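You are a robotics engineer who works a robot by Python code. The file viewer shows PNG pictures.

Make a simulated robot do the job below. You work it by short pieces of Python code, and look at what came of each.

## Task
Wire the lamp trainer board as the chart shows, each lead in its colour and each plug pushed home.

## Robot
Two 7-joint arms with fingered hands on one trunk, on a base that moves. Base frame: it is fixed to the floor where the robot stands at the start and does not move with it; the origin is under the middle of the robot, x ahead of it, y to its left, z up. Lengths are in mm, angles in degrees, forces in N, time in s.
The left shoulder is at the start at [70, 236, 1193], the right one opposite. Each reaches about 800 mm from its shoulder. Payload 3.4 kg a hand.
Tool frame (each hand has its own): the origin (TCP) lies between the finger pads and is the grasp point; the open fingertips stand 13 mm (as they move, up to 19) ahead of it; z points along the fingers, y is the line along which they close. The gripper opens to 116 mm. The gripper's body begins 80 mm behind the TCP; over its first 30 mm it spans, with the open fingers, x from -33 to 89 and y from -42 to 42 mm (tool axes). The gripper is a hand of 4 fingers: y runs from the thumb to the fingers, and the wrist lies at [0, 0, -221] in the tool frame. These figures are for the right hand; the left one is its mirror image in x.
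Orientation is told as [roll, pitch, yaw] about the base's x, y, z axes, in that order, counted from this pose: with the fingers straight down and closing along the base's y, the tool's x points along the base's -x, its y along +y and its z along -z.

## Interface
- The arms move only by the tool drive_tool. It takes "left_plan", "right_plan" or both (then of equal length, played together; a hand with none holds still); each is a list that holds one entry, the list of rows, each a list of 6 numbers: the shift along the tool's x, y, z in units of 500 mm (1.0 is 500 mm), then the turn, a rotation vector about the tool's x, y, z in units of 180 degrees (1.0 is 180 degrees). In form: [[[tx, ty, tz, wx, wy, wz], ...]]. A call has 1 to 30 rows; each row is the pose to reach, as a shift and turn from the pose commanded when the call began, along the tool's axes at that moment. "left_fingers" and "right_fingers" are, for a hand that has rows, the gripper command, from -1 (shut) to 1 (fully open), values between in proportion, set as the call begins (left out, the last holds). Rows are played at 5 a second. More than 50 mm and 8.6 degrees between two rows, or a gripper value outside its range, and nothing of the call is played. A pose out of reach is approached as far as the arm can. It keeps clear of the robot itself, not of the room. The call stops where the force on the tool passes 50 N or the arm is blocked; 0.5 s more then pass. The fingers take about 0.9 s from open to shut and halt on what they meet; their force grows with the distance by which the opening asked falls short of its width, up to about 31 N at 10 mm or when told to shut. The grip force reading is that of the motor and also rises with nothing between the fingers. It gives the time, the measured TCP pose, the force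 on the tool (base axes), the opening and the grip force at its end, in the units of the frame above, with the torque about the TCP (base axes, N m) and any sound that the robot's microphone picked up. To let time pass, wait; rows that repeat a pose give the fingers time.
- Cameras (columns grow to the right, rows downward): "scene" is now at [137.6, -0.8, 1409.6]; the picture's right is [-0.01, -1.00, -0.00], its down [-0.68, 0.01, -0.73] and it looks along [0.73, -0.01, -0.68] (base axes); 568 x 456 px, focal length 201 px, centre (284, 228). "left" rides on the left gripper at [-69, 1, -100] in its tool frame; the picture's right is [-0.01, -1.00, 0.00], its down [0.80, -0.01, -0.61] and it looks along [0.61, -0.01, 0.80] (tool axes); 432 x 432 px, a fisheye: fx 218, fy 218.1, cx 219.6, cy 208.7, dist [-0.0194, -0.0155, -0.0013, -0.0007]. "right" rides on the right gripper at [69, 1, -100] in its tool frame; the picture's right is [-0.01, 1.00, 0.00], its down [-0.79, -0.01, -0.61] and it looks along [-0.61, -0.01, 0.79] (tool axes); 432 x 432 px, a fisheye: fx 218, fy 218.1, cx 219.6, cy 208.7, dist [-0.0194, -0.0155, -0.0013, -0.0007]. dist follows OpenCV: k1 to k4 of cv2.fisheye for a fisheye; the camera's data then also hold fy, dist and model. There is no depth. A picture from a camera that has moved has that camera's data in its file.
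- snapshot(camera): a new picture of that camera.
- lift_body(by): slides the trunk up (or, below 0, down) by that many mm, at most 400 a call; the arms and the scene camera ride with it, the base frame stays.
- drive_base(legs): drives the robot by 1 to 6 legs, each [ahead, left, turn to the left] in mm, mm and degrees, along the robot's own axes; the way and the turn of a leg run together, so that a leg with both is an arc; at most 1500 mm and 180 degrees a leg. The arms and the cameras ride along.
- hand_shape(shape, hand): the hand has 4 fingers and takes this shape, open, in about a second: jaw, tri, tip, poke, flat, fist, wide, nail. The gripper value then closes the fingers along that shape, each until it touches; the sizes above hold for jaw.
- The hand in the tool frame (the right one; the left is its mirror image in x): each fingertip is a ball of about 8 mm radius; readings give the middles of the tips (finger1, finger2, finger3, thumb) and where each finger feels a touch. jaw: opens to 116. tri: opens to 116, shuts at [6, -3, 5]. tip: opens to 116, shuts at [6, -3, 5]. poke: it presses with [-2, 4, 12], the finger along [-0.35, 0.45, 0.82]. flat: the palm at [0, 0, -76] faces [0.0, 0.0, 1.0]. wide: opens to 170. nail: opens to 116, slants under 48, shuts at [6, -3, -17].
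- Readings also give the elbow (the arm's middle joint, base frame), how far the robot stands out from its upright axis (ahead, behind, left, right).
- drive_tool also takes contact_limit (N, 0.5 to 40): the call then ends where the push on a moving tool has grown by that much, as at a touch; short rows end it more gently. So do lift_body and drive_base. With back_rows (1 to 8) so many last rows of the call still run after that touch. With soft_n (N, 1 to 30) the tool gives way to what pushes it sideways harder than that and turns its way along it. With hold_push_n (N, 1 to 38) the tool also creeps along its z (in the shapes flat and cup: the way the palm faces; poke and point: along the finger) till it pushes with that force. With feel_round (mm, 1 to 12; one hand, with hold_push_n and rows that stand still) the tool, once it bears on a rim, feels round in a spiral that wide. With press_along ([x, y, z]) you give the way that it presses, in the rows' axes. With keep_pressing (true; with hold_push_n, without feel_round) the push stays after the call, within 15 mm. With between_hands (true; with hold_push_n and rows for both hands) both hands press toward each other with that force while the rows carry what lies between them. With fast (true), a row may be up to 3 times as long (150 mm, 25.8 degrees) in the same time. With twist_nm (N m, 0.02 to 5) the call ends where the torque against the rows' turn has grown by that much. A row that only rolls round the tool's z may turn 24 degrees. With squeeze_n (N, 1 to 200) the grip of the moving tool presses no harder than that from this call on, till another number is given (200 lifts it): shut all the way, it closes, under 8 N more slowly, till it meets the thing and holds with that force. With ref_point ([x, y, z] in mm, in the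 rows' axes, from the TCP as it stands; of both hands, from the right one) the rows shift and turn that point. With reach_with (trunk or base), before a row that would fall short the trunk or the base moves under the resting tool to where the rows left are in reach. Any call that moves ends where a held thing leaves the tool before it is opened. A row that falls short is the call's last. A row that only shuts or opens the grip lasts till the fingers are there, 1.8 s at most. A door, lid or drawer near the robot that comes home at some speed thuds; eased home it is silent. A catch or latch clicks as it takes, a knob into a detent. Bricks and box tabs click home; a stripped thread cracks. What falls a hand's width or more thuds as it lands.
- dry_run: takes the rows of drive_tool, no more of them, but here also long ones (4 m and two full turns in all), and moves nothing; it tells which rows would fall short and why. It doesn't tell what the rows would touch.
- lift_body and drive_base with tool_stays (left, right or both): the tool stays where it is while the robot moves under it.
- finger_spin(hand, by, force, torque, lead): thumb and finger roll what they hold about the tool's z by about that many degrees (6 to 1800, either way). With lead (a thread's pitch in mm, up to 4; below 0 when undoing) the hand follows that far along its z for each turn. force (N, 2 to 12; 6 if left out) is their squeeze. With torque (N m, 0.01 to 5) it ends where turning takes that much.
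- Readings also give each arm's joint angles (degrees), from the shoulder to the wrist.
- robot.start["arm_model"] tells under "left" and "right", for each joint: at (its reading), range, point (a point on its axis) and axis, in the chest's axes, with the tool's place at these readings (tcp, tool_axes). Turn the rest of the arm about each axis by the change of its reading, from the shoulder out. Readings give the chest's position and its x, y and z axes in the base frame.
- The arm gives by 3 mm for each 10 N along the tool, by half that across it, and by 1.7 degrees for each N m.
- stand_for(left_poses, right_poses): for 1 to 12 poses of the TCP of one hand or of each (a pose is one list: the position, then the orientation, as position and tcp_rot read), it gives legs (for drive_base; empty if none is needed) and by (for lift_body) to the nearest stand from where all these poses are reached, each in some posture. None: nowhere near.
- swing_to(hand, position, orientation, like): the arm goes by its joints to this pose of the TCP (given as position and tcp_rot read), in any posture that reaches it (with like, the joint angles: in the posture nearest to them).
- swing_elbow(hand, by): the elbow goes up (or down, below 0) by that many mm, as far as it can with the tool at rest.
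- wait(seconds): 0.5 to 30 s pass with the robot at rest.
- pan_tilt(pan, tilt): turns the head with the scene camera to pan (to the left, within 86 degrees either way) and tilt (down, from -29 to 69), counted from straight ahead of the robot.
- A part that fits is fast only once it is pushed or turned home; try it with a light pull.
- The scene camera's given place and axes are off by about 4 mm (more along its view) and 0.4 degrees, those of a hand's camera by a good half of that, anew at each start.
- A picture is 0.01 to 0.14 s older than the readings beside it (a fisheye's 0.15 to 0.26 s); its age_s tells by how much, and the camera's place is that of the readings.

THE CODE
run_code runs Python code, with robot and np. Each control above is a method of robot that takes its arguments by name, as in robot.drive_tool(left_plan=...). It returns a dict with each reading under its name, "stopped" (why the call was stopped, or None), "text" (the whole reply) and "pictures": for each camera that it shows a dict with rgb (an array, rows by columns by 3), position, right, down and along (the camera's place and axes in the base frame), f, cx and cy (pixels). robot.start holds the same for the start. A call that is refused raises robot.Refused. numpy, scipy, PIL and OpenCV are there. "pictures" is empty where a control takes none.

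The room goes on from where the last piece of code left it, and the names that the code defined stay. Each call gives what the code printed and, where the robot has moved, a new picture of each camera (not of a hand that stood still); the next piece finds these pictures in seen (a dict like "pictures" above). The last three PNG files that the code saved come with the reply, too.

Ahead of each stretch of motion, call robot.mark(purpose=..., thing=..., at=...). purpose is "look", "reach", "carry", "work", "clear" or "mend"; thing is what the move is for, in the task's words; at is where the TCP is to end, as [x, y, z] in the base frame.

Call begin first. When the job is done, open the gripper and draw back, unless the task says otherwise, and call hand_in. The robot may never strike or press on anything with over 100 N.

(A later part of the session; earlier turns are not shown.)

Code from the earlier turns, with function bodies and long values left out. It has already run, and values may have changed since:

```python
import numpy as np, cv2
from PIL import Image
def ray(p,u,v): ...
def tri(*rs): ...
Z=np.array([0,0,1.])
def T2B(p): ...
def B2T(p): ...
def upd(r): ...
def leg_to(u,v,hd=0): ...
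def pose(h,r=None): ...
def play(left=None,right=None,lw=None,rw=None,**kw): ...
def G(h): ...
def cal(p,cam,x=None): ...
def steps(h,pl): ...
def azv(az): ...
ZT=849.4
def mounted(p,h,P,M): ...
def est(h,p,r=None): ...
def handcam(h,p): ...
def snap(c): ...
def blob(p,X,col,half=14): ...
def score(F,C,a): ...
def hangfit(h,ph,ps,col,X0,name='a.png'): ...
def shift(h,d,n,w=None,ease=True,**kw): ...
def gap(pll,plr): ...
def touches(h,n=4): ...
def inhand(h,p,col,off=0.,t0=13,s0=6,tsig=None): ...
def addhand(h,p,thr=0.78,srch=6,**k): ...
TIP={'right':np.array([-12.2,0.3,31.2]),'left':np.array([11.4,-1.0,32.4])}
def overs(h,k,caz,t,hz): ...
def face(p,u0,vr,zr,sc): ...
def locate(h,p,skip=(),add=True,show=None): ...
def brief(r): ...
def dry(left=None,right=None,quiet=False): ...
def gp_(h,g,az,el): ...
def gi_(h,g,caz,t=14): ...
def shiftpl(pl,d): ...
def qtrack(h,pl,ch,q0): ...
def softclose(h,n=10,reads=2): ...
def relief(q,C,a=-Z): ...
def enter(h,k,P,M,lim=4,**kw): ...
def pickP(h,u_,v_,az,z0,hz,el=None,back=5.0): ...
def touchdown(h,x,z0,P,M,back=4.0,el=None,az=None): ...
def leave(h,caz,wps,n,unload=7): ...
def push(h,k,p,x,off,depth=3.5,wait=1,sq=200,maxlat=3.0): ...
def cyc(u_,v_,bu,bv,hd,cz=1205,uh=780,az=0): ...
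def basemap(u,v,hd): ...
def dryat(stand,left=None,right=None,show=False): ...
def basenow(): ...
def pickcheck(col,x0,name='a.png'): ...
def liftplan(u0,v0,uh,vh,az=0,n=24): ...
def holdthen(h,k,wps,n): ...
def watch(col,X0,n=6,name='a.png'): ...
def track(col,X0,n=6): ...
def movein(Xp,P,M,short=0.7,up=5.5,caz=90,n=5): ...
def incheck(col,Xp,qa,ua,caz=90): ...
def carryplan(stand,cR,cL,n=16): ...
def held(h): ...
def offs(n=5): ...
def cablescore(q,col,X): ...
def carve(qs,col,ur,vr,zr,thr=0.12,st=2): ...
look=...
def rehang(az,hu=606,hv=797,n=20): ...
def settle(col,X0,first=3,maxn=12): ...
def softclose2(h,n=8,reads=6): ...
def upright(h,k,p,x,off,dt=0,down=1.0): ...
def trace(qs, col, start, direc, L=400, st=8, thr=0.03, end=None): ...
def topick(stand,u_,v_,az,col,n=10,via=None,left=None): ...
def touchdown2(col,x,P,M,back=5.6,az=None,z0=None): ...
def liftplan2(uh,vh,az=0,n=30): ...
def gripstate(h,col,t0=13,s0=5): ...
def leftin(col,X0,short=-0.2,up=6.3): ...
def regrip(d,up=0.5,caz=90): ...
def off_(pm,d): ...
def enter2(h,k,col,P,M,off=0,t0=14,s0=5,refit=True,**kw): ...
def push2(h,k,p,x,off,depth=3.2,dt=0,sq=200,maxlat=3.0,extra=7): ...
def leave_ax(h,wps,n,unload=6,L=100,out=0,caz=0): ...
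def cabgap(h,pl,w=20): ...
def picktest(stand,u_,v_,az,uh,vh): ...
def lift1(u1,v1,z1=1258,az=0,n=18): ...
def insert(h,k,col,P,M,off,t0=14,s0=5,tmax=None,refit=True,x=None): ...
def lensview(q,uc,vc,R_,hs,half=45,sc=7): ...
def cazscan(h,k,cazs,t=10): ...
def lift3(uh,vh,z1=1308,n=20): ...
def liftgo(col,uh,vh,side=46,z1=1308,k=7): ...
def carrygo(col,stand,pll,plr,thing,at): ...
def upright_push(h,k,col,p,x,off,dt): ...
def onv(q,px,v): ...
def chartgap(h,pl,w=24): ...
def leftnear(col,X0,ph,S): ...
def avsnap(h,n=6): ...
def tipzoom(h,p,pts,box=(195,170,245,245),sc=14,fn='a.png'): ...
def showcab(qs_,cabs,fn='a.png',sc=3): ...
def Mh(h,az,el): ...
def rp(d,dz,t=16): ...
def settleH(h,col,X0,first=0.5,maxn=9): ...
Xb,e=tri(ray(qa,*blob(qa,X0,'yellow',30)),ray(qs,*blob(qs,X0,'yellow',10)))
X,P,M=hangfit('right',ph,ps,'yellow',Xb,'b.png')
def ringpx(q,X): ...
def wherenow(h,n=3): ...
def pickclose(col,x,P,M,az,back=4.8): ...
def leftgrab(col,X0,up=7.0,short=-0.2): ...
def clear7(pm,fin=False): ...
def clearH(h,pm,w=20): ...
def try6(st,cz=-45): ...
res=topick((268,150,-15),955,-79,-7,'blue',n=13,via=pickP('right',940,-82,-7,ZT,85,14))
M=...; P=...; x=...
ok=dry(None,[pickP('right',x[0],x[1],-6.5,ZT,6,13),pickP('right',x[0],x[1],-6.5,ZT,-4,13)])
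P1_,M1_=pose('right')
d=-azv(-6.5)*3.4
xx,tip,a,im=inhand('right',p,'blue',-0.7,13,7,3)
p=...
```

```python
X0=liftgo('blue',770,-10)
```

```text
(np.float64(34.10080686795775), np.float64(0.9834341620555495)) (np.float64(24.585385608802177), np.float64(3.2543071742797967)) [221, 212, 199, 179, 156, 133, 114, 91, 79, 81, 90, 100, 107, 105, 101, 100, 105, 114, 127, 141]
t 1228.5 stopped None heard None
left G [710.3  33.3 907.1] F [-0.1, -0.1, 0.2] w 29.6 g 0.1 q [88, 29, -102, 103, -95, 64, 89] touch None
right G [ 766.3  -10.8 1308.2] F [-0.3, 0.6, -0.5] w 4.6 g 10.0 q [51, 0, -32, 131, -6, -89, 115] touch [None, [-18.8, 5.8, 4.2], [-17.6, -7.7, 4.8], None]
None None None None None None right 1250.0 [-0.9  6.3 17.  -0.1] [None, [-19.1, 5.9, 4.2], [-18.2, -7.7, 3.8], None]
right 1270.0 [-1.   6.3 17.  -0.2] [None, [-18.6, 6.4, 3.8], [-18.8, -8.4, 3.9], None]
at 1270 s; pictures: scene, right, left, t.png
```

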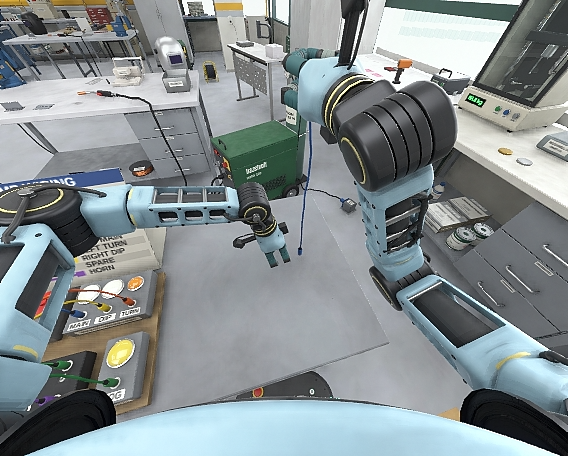

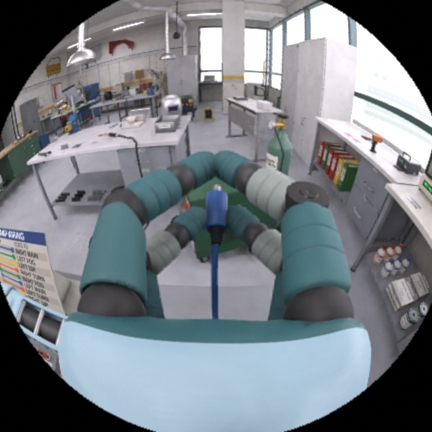

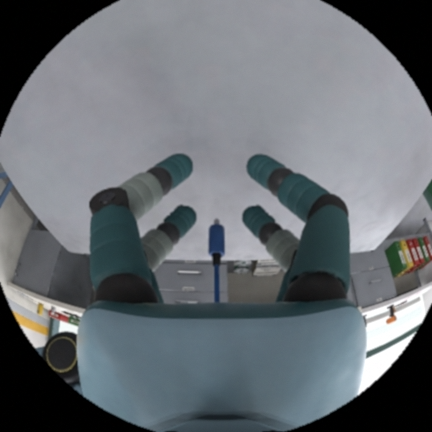

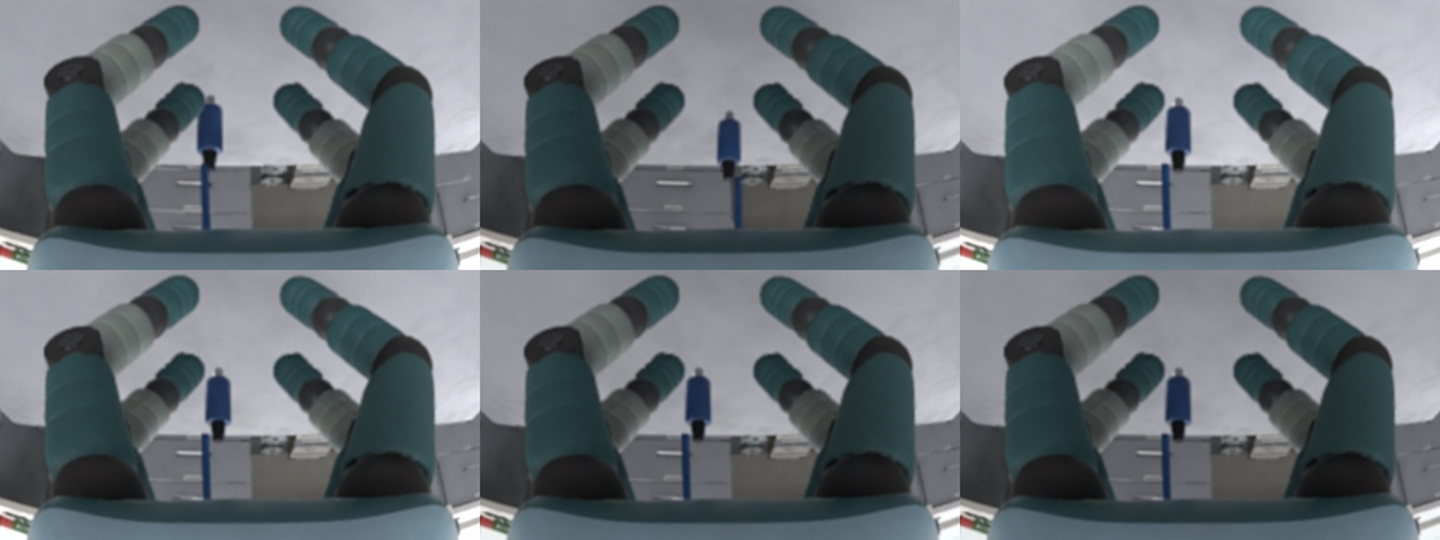

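```python
offL=leftgrab('blue',X0,up=6.6,short=-0.2)
```

```text
[216.8, 240.1] [216.8, 239.7] [216.8, 239.8] 
blob [708.4 -11.8 898.4] [0.1, 0.1] fit [708.2 -12.2 900. ] grip now [710.2  32.3 908.4]
t 1273.1 stopped None heard None
left G [707.8 -12.3 903.6] F [0.4, 0.0, -0.3] w 29.6 g 0.1 q [86, 20, -100, 94, -95, 65, 90] touch None
right G [ 766.4  -11.  1308.1] F [-0.1, 0.5, -1.0] w 4.6 g 9.9 q [51, 0, -33, 131, -7, -89, 115] touch [None, [-19.1, 5.6, 4.0], [-18.1, -7.7, 5.1], None]
sleeve px [218.6 230.3] plug-grip [-0.4  1.  -5.9]
grip 8.3 per read [1.8, 1.8, 2.2, 1.7, 2.2, 2.2, 2.1, 3.5] off 2.18 tips x 18.95
[ 0.3  5.3 16.1 -0.2] [ 9.2  0.2 30.1]
at 1279 s; pictures: scene, left, b.png, a.png
```

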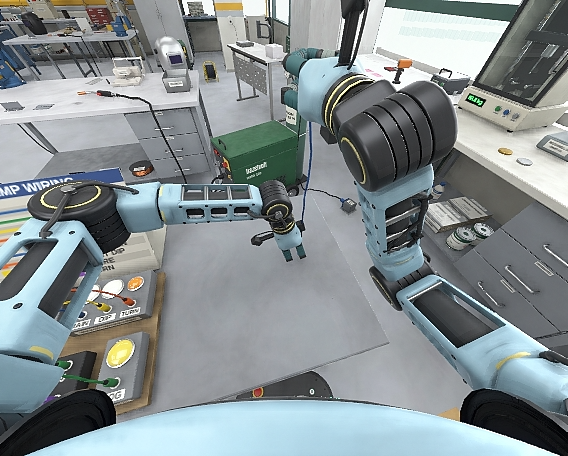

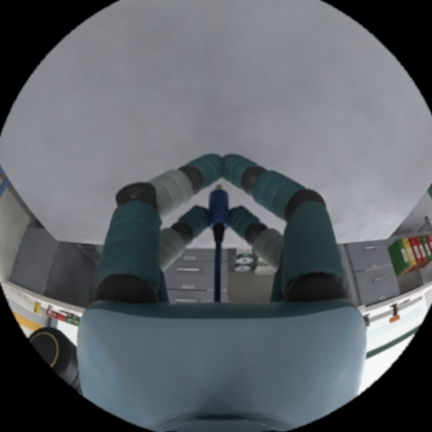

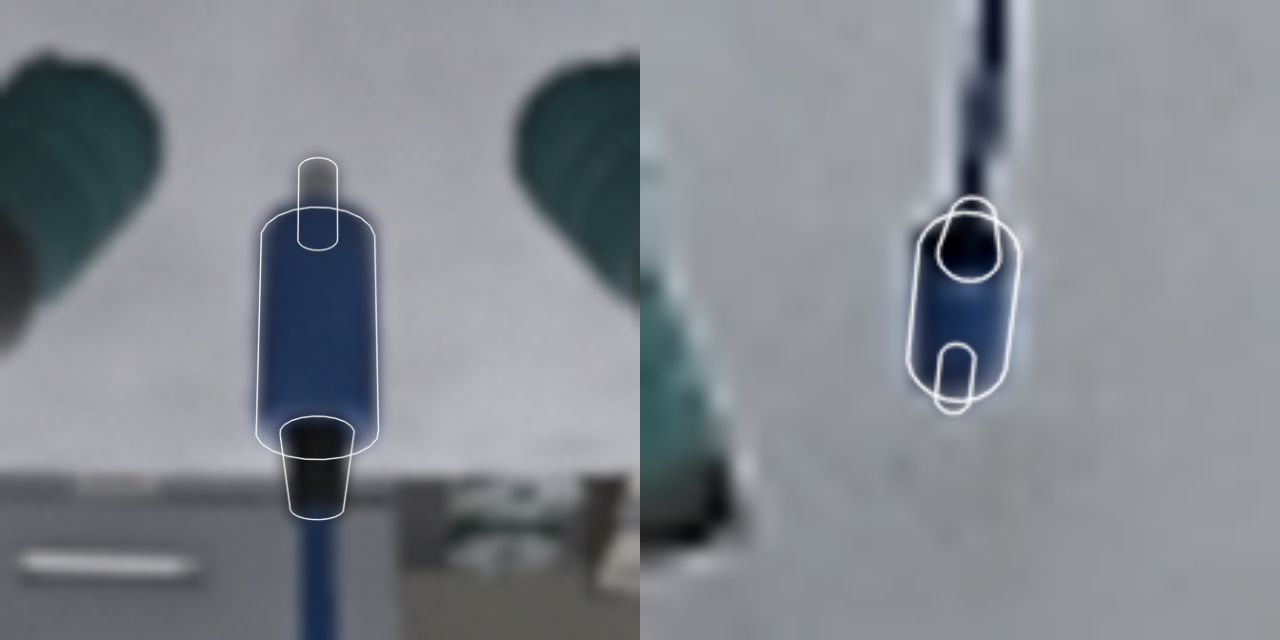

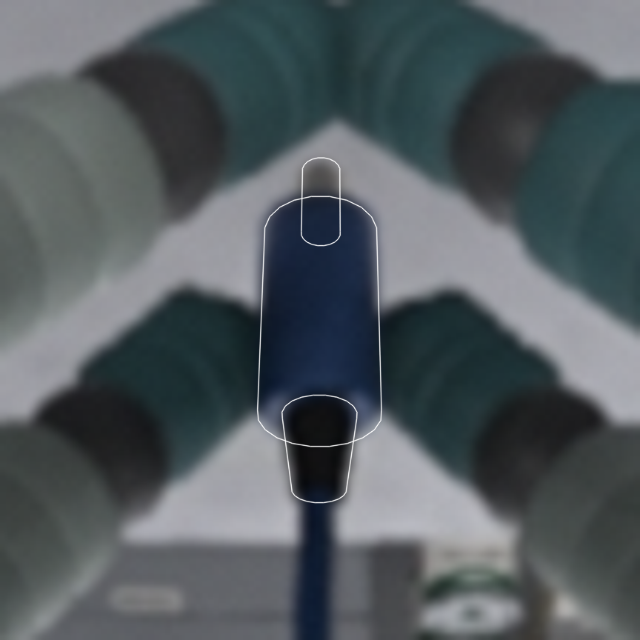

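```python
robot.mark(purpose="mend",thing="the blue lead's other plug",at=list(map(float,pose('left')[0]+azv(90)*0.7)))
print(wherenow if False else B2T(est('left',snap('left'))[0]))
offL=regrip(0.7,0.5)
p=snap('left'); print(B2T(est('left',p)[0])); xl,tipl,a,im=inhand('left',p,'blue',(offL or 0)-1,14,5,3); print(xl,tipl); TIP['left']=tipl; Image.fromarray(im).save('a.png'); gripstate('right','blue',17,6)
```

```text
[708.8   6.8 905.3]
t 1280.7 stopped None heard None
left G [709.  -11.4 905.4] F [-0.4, -0.1, -0.3] w 19.4 g 0.1 q [86, 20, -100, 95, -95, 65, 90] touch None
right G [ 766.4  -11.  1308.1] F [0.7, 0.1, -0.8] w 4.6 g 10.0 q [51, 0, -33, 131, -7, -89, 115] touch [None, [-18.2, 6.8, 3.6], [-17.8, -7.7, 4.0], None]
sleeve px [215.5 228.7]
grip 8.3 per read [4.0, 4.5, 4.8, 4.4, 4.8, 4.3, 4.6, 3.8] off 4.41 tips x 19.27
[709.2   7.3 905.8]
[ 1.1  7.4 16.3 -0.4] [ 7.3  0.9 31.8]
right 1288.0 [-0.9  6.2 19.2 -0.2] [None, [-18.4, 6.0, 4.6], [-18.2, -8.3, 4.0], None]
at 1288 s; pictures: scene, a.png
```

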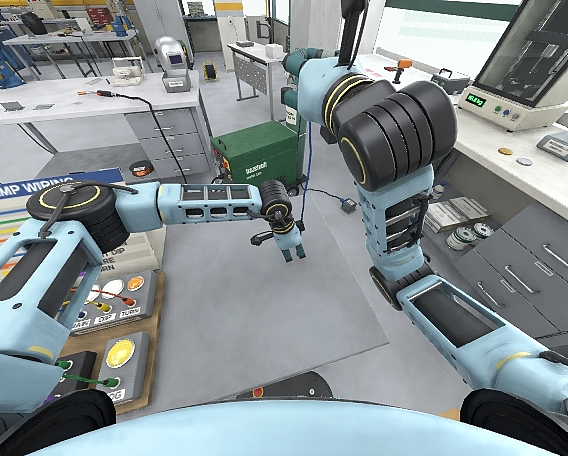

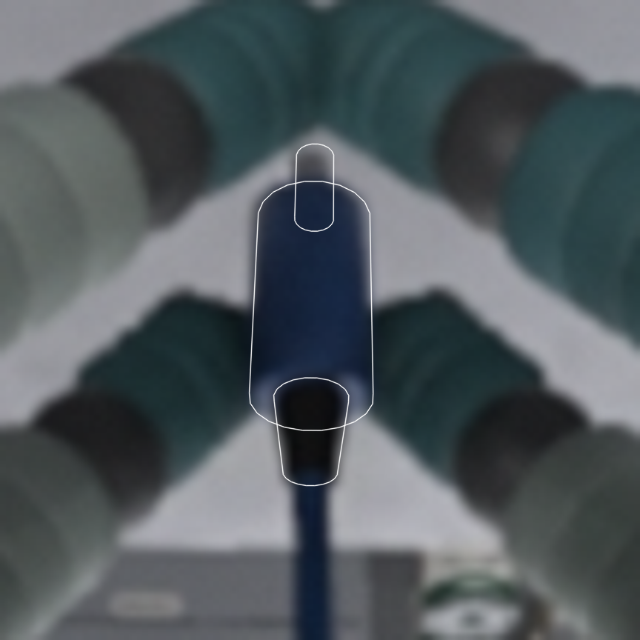

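```python
r=shift('left',azv(90)*1.9+T2B([-1.0,0,0])-Z*0.3,2,w=21,ease=False)
Xc=T2B([708,-10,899]); ph=settle('blue',Xc,first=4); ps=avsnap('scene',4); qa,P,M=handcam('left',ph); qs=cal(ps,'scene'); g=P+M@G('left')
Xb,e=tri(ray(qa,*blob(qa,Xc,'blue',30)),ray(qs,*blob(qs,Xc,'blue',10))); X,_,_=hangfit('left',ph,ps,'blue',Xb,'b.png')
print('plug-grip blob',B2T(Xb-g),'fit',B2T(X-g),'sleeve',relief(qa,g-Z*5.5))
```

```text
t 1288.9 stopped None heard None
left G [708.5 -11.3 905.5] F [1.9, 0.1, -0.4] w 20.2 g 0.1 q [86, 21, -101, 95, -95, 65, 90] touch None
right G [ 766.4  -11.1 1308. ] F [0.5, -0.1, 0.1] w 4.6 g 9.7 q [51, 0, -33, 131, -7, -89, 115] touch [None, [-18.8, 6.2, 4.4], [-18.6, -7.7, 3.4], None]
[217.2, 207.8] [217.2, 207.9] [217.2, 207.8] 
Traceback (most recent call last):
  File "code288", line 3, in <module>
    Xb,e=tri(ray(qa,*blob(qa,Xc,'blue',30)),ray(qs,*blob(qs,Xc,'blue',10))); X,_,_=hangfit('left',ph,ps,'blue',Xb,'b.png')
                                            ~~~^^^^^^^^^^^^^^^^^^^^^^^^^^^
TypeError: Value after * must be an iterable, not NoneType
at 1294 s; pictures: scene, left
```

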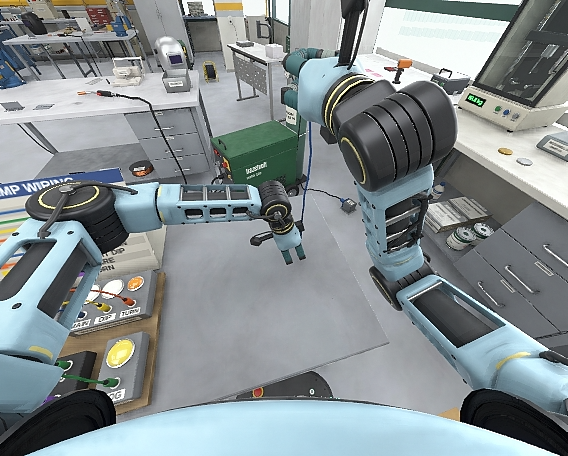

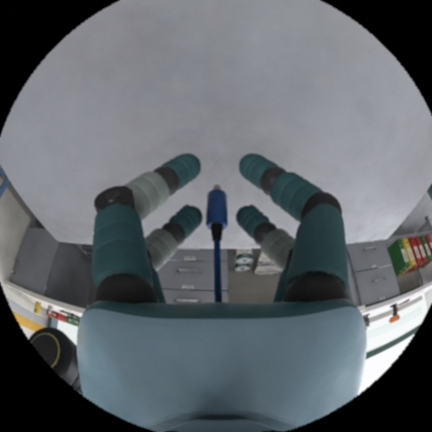

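```python
ph=avsnap('left',4); qa,P,M=handcam('left',ph); g=P+M@G('left'); print('sleeve',relief(qa,g-Z*5.5),'est G',B2T(g),'cmd G',B2T(pose('left')[0]+pose('left')[1]@G('left')))
for off in(0,2): print(off,inhand('left',ph,'blue',off,15,7,3)[0])
gripstate('right','blue',18,6)
Image.fromarray(ps['rgb'][190:280,250:340]).resize((900,900),Image.LANCZOS).save('a.png')
```

```text
sleeve [216.8 231. ] est G [708.6 -11.5 906. ] cmd G [708.5 -11.3 905.6]
0 [ 1.5  7.5 15.2 -0.4]
2 [ 1.5  6.  14.4 -0.3]
right 1294.3 [-1.   6.2 19.7 -0.3] [None, [-18.1, 6.1, 4.2], [-17.6, -8.3, 4.2], None]
at 1294 s; pictures: a.png
```

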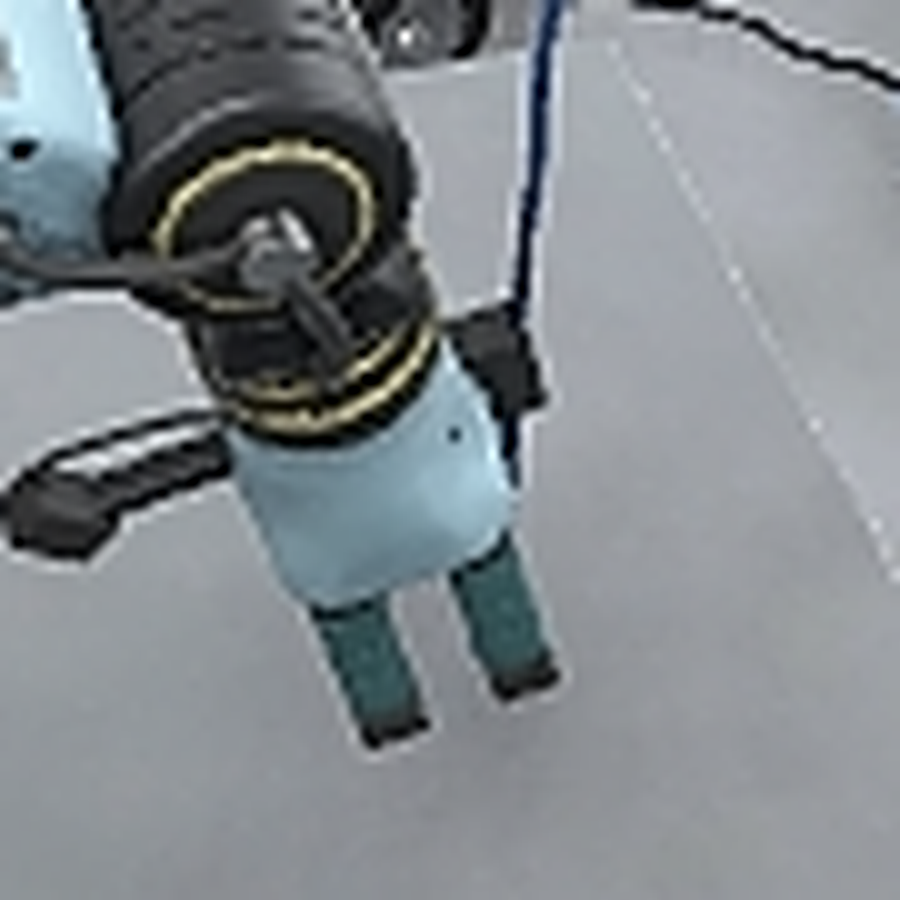

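```python
offL=softclose2('left',8,7)
p=snap('left'); xl,tipl,a,im=inhand('left',p,'blue',(offL or 0)-1,14,6,3); print(xl,tipl); TIP['left']=tipl; Image.fromarray(im).save('a.png')
```

```text
grip 7.8 per read [2.8, 1.8, 3.0, 3.3, 2.4, 3.0, 3.4, 2.9] off 2.84 tips x 18.62
[ 1.2  6.2 16.5 -0.6] [ 9.1  0.9 31. ]
at 1299 s; pictures: scene, left, a.png
```

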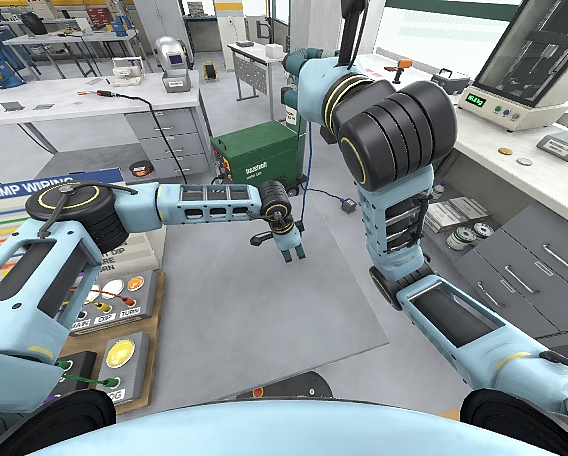

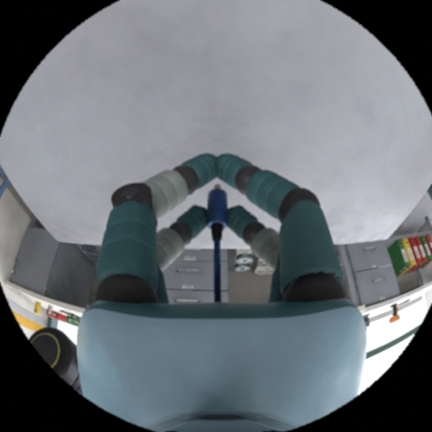

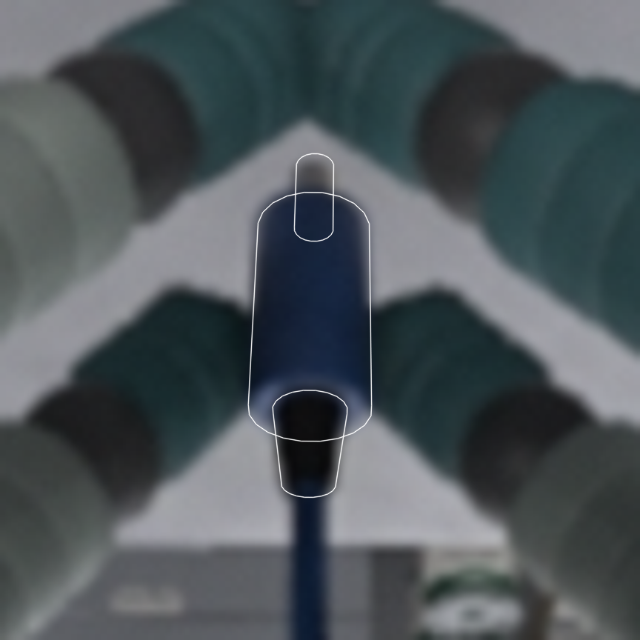

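```python
r=shift('left',azv(90)*2.1+T2B([-0.8,0,0]),2,w=20,ease=False)
ph=settle('blue',Xc,first=2); qa,P,M=handcam('left',ph); g=P+M@G('left'); ub=relief(qa,g-Z*5.5); print('sleeve',ub)
if 231.5<ub[1]<235.5:
    offL=softclose2('left',8,7)
    p=snap('left'); xl,tipl,a,im=inhand('left',p,'blue',(offL or 0)-1,14,6,3); print(xl,tipl); TIP['left']=tipl; Image.fromarray(im).save('a.png'); gripstate('right','blue',18,6)
```

```text
t 1300.3 stopped None heard None
left G [707.4  -8.1 905.6] F [0.1, -0.5, 0.6] w 20.8 g 0.1 q [87, 21, -101, 96, -95, 65, 90] touch None
right G [ 766.4  -11.1 1308. ] F [0.2, 0.3, 0.6] w 4.6 g 10.2 q [51, 0, -33, 131, -7, -89, 115] touch [None, [-18.9, 6.1, 3.7], [-18.3, -7.3, 4.1], None]
[220.2, 207.4] [220.2, 207.4] [220.2, 207.6] 
sleeve [220.1 230.6]
at 1304 s; pictures: scene, left
```

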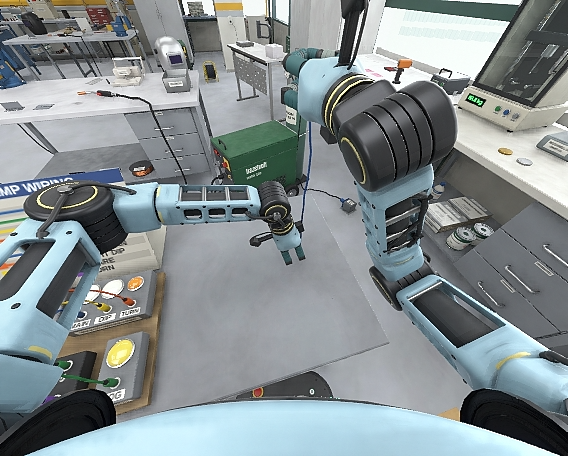

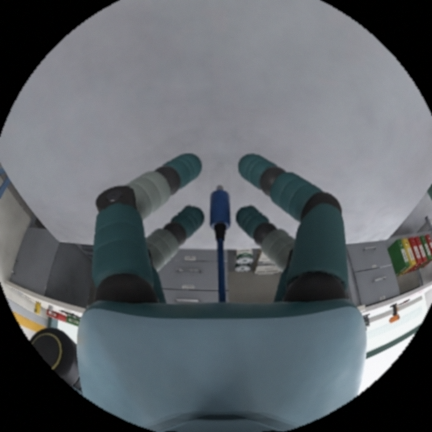

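```python
def widths(p,rows):
    f=p['rgb'].astype(float); out=[]
    for y in rows:
        v=f[y,203:237,0]; bg=(np.median(v[:3])+np.median(v[-3:]))/2; lo=np.median(np.sort(v)[:9]); a=np.clip((bg-v)/(bg-lo),0,1); out.append(round(float(a.sum()),2))
    return out
pn=avsnap('left',8)
print('closed',widths(p,range(188,206))); print('now   ',widths(pn,range(188,206)))
Image.fromarray(np.hstack([p['rgb'][175:305,185:255],pn['rgb'][175:305,185:255]])).resize((1120,1040),Image.LANCZOS).save('a.png')
pr=avsnap('right',3); ps=avsnap('scene',6); Image.fromarray(ps['rgb'][110:280,240:350]).resize((660,1020),Image.LANCZOS).save('b.png')
```

```text
closed [7.85, 9.32, 12.05, 14.47, 15.9, 16.79, 17.33, 17.54, 17.77, 17.89, 17.96, 18.1, 18.41, 18.59, 18.7, 19.05, 19.33, 19.16]
now    [7.84, 8.13, 9.4, 11.84, 14.13, 15.59, 16.67, 17.15, 17.6, 17.8, 18.1, 18.2, 18.43, 18.57, 18.64, 18.88, 19.05, 19.18]
at 1304 s; pictures: a.png, b.png
```

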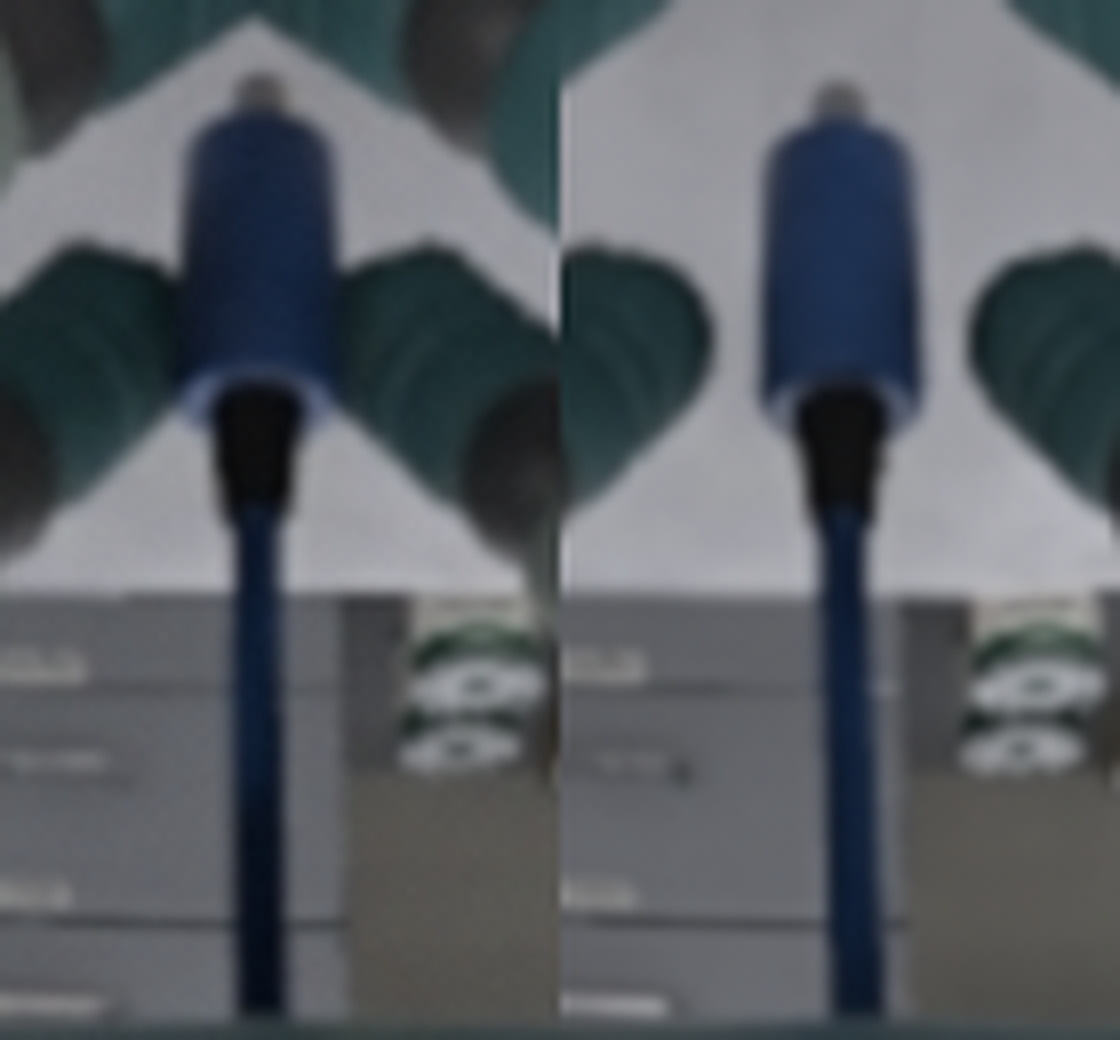

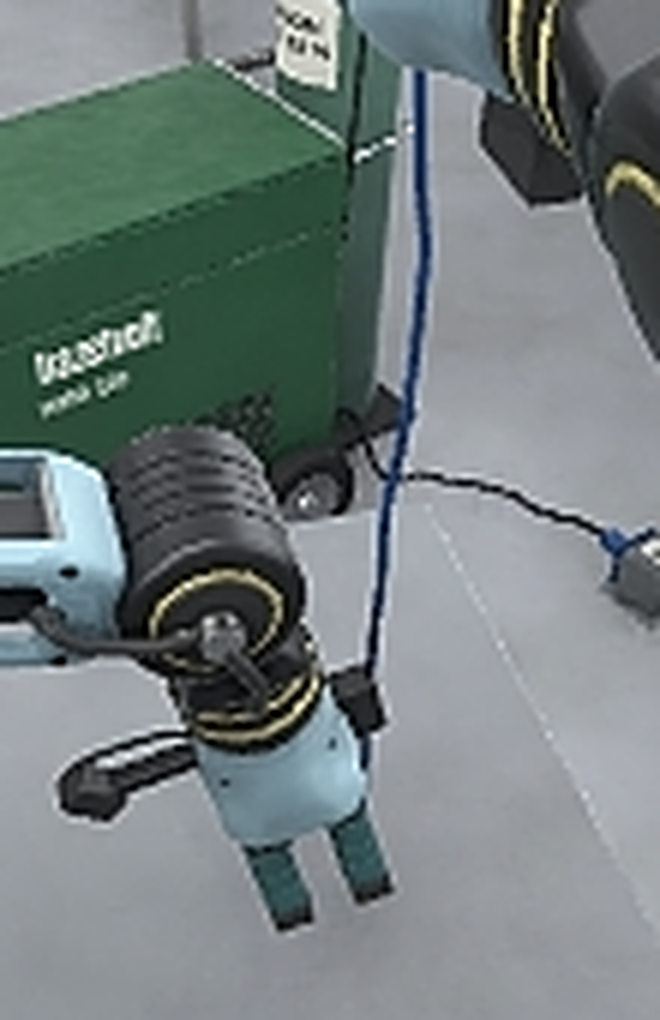

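```python
def bpx(n=3):
    ph=avsnap('left',n); qa,P,M=handcam('left',ph); g=P+M@G('left'); return np.round(relief(qa,g-Z*5.5),2).tolist(),np.round(blob(qa,g-Z*6,'blue',30),2).tolist(),widths(ph,(199,201,203))
print(bpx()); upd(robot.wait(seconds=5)); print(bpx())
r=shift('left',azv(90)*2.0,2,ease=False); upd(robot.wait(seconds=2)); print(bpx()); upd(robot.wait(seconds=0.5)); print(bpx())
```

```text
([220.14, 230.6], [220.07, 207.39], [18.21, 18.51, 18.91])
([220.17, 230.73], [220.07, 207.45], [18.19, 18.48, 18.74])
t 1309.6 stopped None heard None
left G [707.   -6.4 905.6] F [0.6, 0.4, -0.2] w 20.7 g 0.0 q [87, 22, -101, 96, -95, 65, 90] touch None
right G [ 766.4  -11.1 1308. ] F [0.1, 1.0, 0.3] w 4.6 g 9.8 q [51, 0, -33, 131, -7, -89, 115] touch [None, [-18.4, 6.5, 3.8], [-18.0, -7.1, 3.8], None]
([219.76, 233.12], [219.77, 210.83], [17.6, 17.84, 18.03])
([219.74, 233.12], [219.79, 210.76], [17.49, 17.77, 18.15])
at 1312 s; pictures: scene
```

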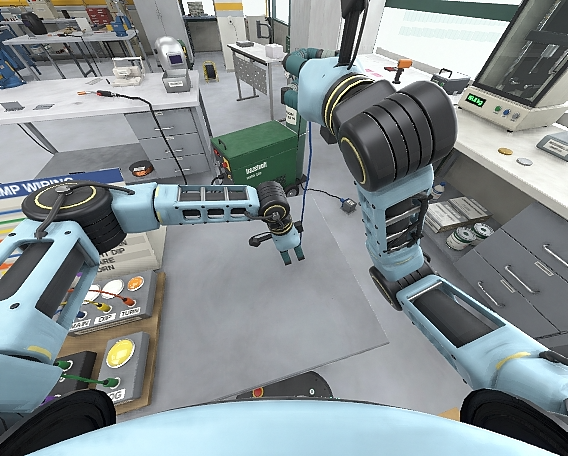

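```python
offL=softclose2('left',8,7)
p=snap('left'); xl,tipl,a,im=inhand('left',p,'blue',(offL or 0)-1,14,6,3); print(xl,tipl); TIP['left']=tipl; Image.fromarray(im).save('a.png'); gripstate('right','blue',18,6)
```

```text
grip 8.3 per read [-0.5, -1.5, -1.5, -1.3, -0.2, -0.5, -0.9, -0.6] off -0.88 tips x 19.05
[ 0.4  6.6 16.   0.6] [12.8  0.7 32.5]
right 1317.2 [-0.9  6.3 19.5 -0.3] [None, [-18.8, 5.8, 4.4], [-18.3, -7.5, 4.8], None]
at 1317 s; pictures: scene, left, a.png
```

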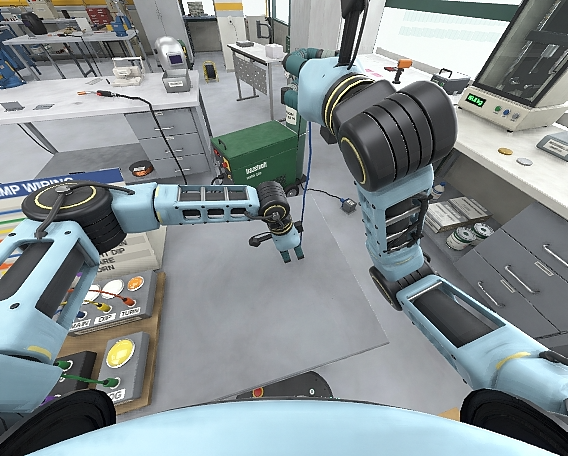

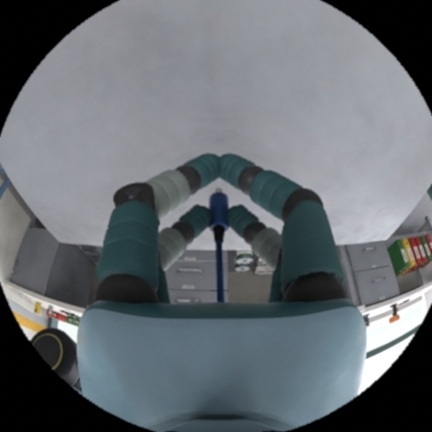

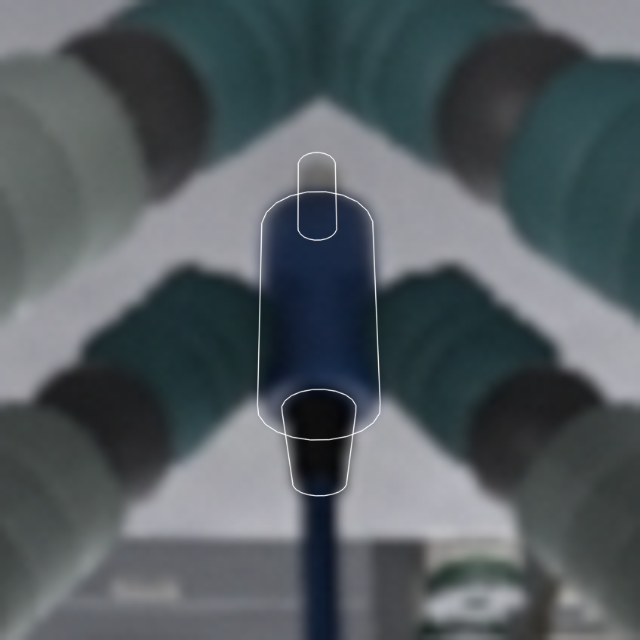

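```python
print(bpx(6)); upd(robot.wait(seconds=6)); print(bpx(6)); o=offs(4); print(bpx(6))
```

```text
([218.95, 232.61], [219.01, 210.25], [17.45, 17.81, 18.02])
([218.95, 232.57], [218.94, 210.12], [17.49, 17.85, 18.08])
left mean [19.48, 6.72, 5.09] off -1.0
right mean [18.45, 7.02, 4.19] off 1.2
([218.94, 232.58], [218.98, 210.25], [17.39, 17.81, 18.13])
at 1325 s; pictures: scene
```

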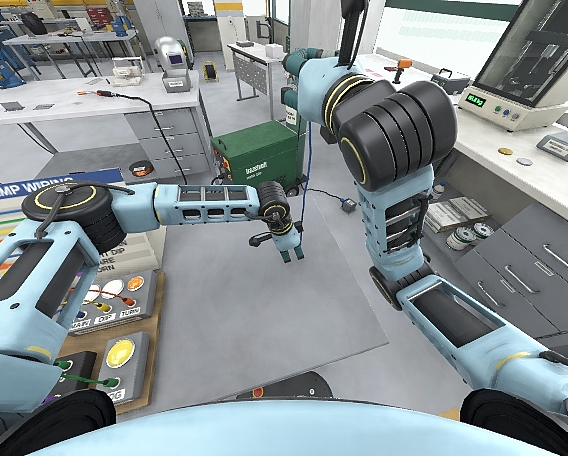

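```python
robot.mark(purpose="mend",thing="the blue lead's other plug",at=list(map(float,pose('left')[0]-azv(90)*0.7)))
r=shift('left',azv(90)*-0.7,2,w=19,ease=False); upd(robot.wait(seconds=2.5)); b=bpx(); print(b); upd(robot.wait(seconds=0.5)); b=bpx(); print(b)
if 231.3<b[0][1]<232.6:
    offL=softclose2('left',8,7)
    p=snap('left'); xl,tipl,a,im=inhand('left',p,'blue',(offL or 0)-1,14,6,3); print(xl,tipl); TIP['left']=tipl; Image.fromarray(im).save('a.png')
```

```text
t 1326.6 stopped None heard None
left G [708.1  -7.3 906.6] F [-0.6, -0.2, -0.6] w 18.7 g 0.1 q [87, 21, -101, 96, -95, 65, 90] touch None
right G [ 766.4  -11.1 1308. ] F [0.5, -0.9, -1.1] w 4.6 g 9.9 q [51, 0, -33, 131, -7, -89, 115] touch [None, [-18.9, 5.6, 3.9], [-17.8, -7.2, 3.6], None]
([220.33, 230.65], [220.35, 207.5], [17.72, 18.2, 18.62])
([220.34, 230.63], [220.36, 207.47], [17.7, 18.12, 18.63])
at 1330 s; pictures: scene, left
```

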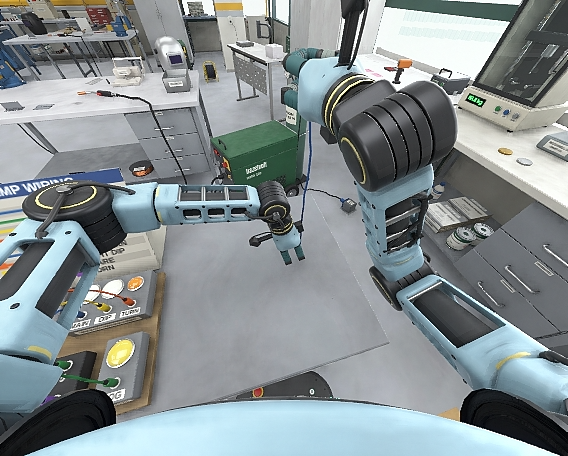

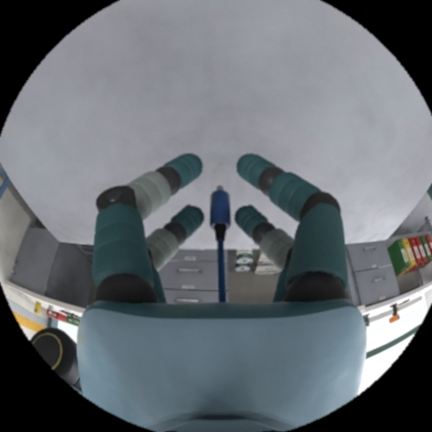

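```python
offL=softclose2('left',8,7)
p=snap('left'); xl,tipl,a,im=inhand('left',p,'blue',(offL or 0)-1,14,7,3); print(xl,tipl); TIP['left']=tipl; Image.fromarray(im).save('a.png'); print(bpx())
```

```text
grip 8.1 per read [0.5, 0.5, 1.0, 0.5, 2.0, 1.7, 1.0, 0.8] off 1.02 tips x 18.8
[ 0.6  7.3 14.5 -0.2] [11.5  0.5 32.8]
([218.38, 230.58], [218.46, 208.03], [17.95, 18.2, 18.6])
at 1335 s; pictures: scene, left, a.png
```

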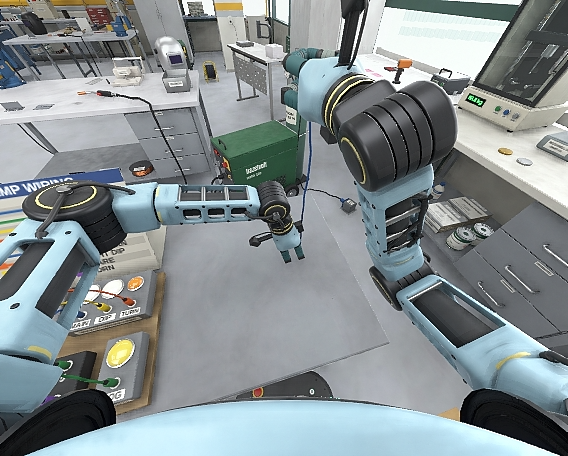

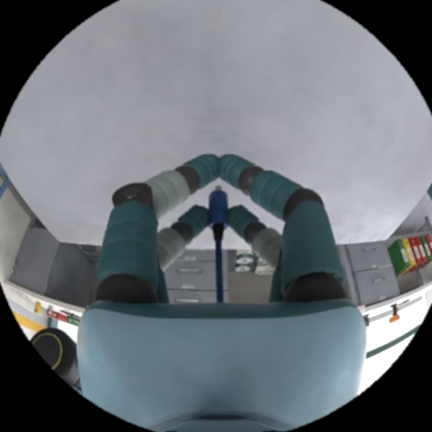

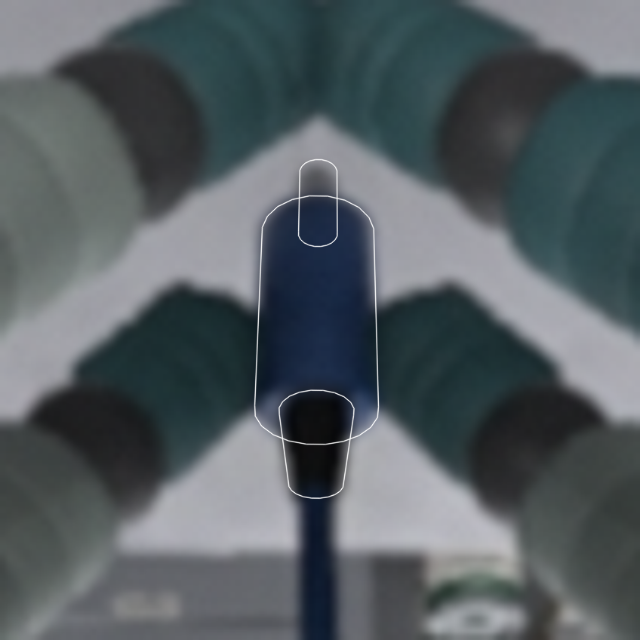

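```python
stand=(177,975,-3); f,finv=basemap(*stand); TIP['right']=np.array([-9.8,-0.9,31.])
cR=gi_('right',[690,716,1148],-32,12); cL=gi_('left',[512,778,1148],95,14)
pll,plr=carryplan(stand,cR,cL,18)
print(steps('left',pll),steps('right',plr)); print(gap(pll,plr))
seqR=[f(*pm) for pm in(off_(overs('right','LM',-46,13,100),T2B([18,-18,0])),overs('right','LM',-48,13,18),overs('right','LM',-48,11,-12))]
seqL=[f(*overs('left','6',96,14,hz)) for hz in(100,18,-12)]
print(dry(pll+seqL,plr+seqR))
for a,b in list(zip(pll,plr))[1::2]: print(B2T(a[0]+a[1]@G('left')),B2T(b[0]+b[1]@G('right')))
```

```text
(np.float64(20.783050376857016), np.float64(0.4134413334623283)) (np.float64(25.652953478102884), np.float64(6.938914592587682))
([121, 112, 104, 98, 95, 95, 93, 93, 97, 103, 108, 117, 127, 139, 149, 148, 149, 150], [392, 377, 360, 344, 327, 310, 293, 277, 262, 248, 235, 224, 214, 206, 199, 194, 191, 188])
True
[689.4 -20.4 913.3] [ 781.4  -40.9 1277.9]
[667.4 -35.7 925. ] [ 792.4  -73.4 1242.9]
[644.  -52.  942.9] [ 796.4 -105.3 1207. ]
[621.1 -67.8 967.4] [ 792.3 -134.1 1174.6]
[600.8 -81.9 998.2] [ 781.1 -157.9 1150. ]
[ 584.4  -93.3 1034.1] [ 765.5 -176.3 1135.7]
[ 572.6 -101.5 1073.1] [ 748.9 -189.7 1132.1]
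[ 565.2 -106.6 1112.2] [ 734.4 -199.  1137.4]
[ 561.5 -109.2 1148. ] [ 723.6 -205.4 1148. ]
at 1335 s; pictures: scene
```

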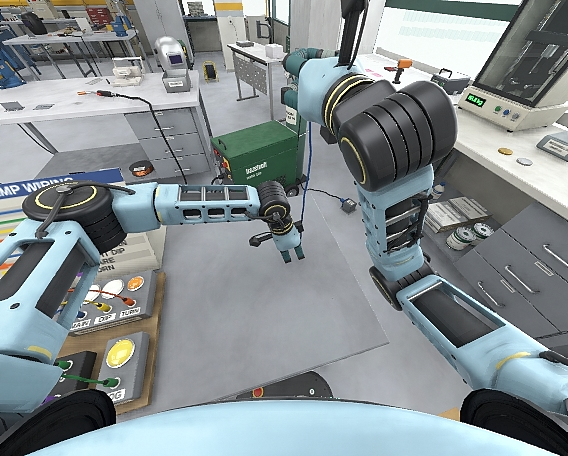

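```python
robot.mark(purpose="carry",thing="blue lead to fuse 6 and LEFT MAIN",at=list(map(float,cL[0])))
r=play(left=pll,right=plr)
if held('left') and held('right'):
    r=upd(robot.drive_base(legs=[leg_to(188,580,-3),[-31.7,393.9,0]])); brief(r); print(basenow())
    o=offs(4)
    L_=look('left','blue',o['left']-1.3,14,7); R_=look('right','blue',o['right']-0.5,19,6); Image.fromarray(np.vstack([L_[4],R_[4]])).save('b.png')
    S=avsnap('scene',3); Image.fromarray(S['rgb'][90:350,280:560]).resize((1120,1040),Image.LANCZOS).save('a.png')
```

```text
t 1339.6 stopped None heard None
left G [ 564.8 -108.4 1148.4] F [-0.1, 0.8, 0.7] w 2.2 g 7.8 q [107, -2, -78, 89, -76, 88, 103] touch [None, [18.9, 7.3, 5.7], [17.7, -6.5, 4.8], None]
right G [ 724.8 -206.7 1148.4] F [0.8, 0.3, -0.1] w 4.5 g 9.7 q [103, 32, -82, 57, 102, -116, 148] touch [None, [-18.8, 6.8, 3.8], [-17.8, -8.3, 4.0], None]
t 1345.2 stopped None heard None
left G [ 514.9  782.1 1147.8] F [0.5, -0.2, 0.1] w 2.2 g 8.1 q [107, -2, -77, 89, -76, 88, 103] touch [None, [19.3, 8.1, 4.8], [17.6, -5.7, 5.2], None]
right G [ 692.4  717.3 1147.5] F [-0.1, 0.4, 0.2] w 4.5 g 10.0 q [103, 32, -82, 57, 102, -116, 149] touch [None, [-18.5, 5.2, 3.7], [-17.9, -8.1, 3.5], None]
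[175.8 977.2  -3.7]
left mean [18.49, 7.11, 4.91] off 1.1
right mean [18.84, 7.0, 4.0] off 0.3
left x [ 0.5  6.6 14.8 -0.7] tip [11.7  0.1 32.2]
rings ['6', 'LM'] corr [-0.4  0.3 -0.3] [0.03, 0.02, -0.01] rms px 0.03
right x [-1.   5.8 20.8  0.5] tip [-9.1 -0.8 30.5]
rings ['9', 'LM'] corr [-0.4 -1.   0.1] [-0.04, 0.04, 0.04] rms px 0.06
at 1348 s; pictures: scene, right, left, t.png, b.png, a.png
```

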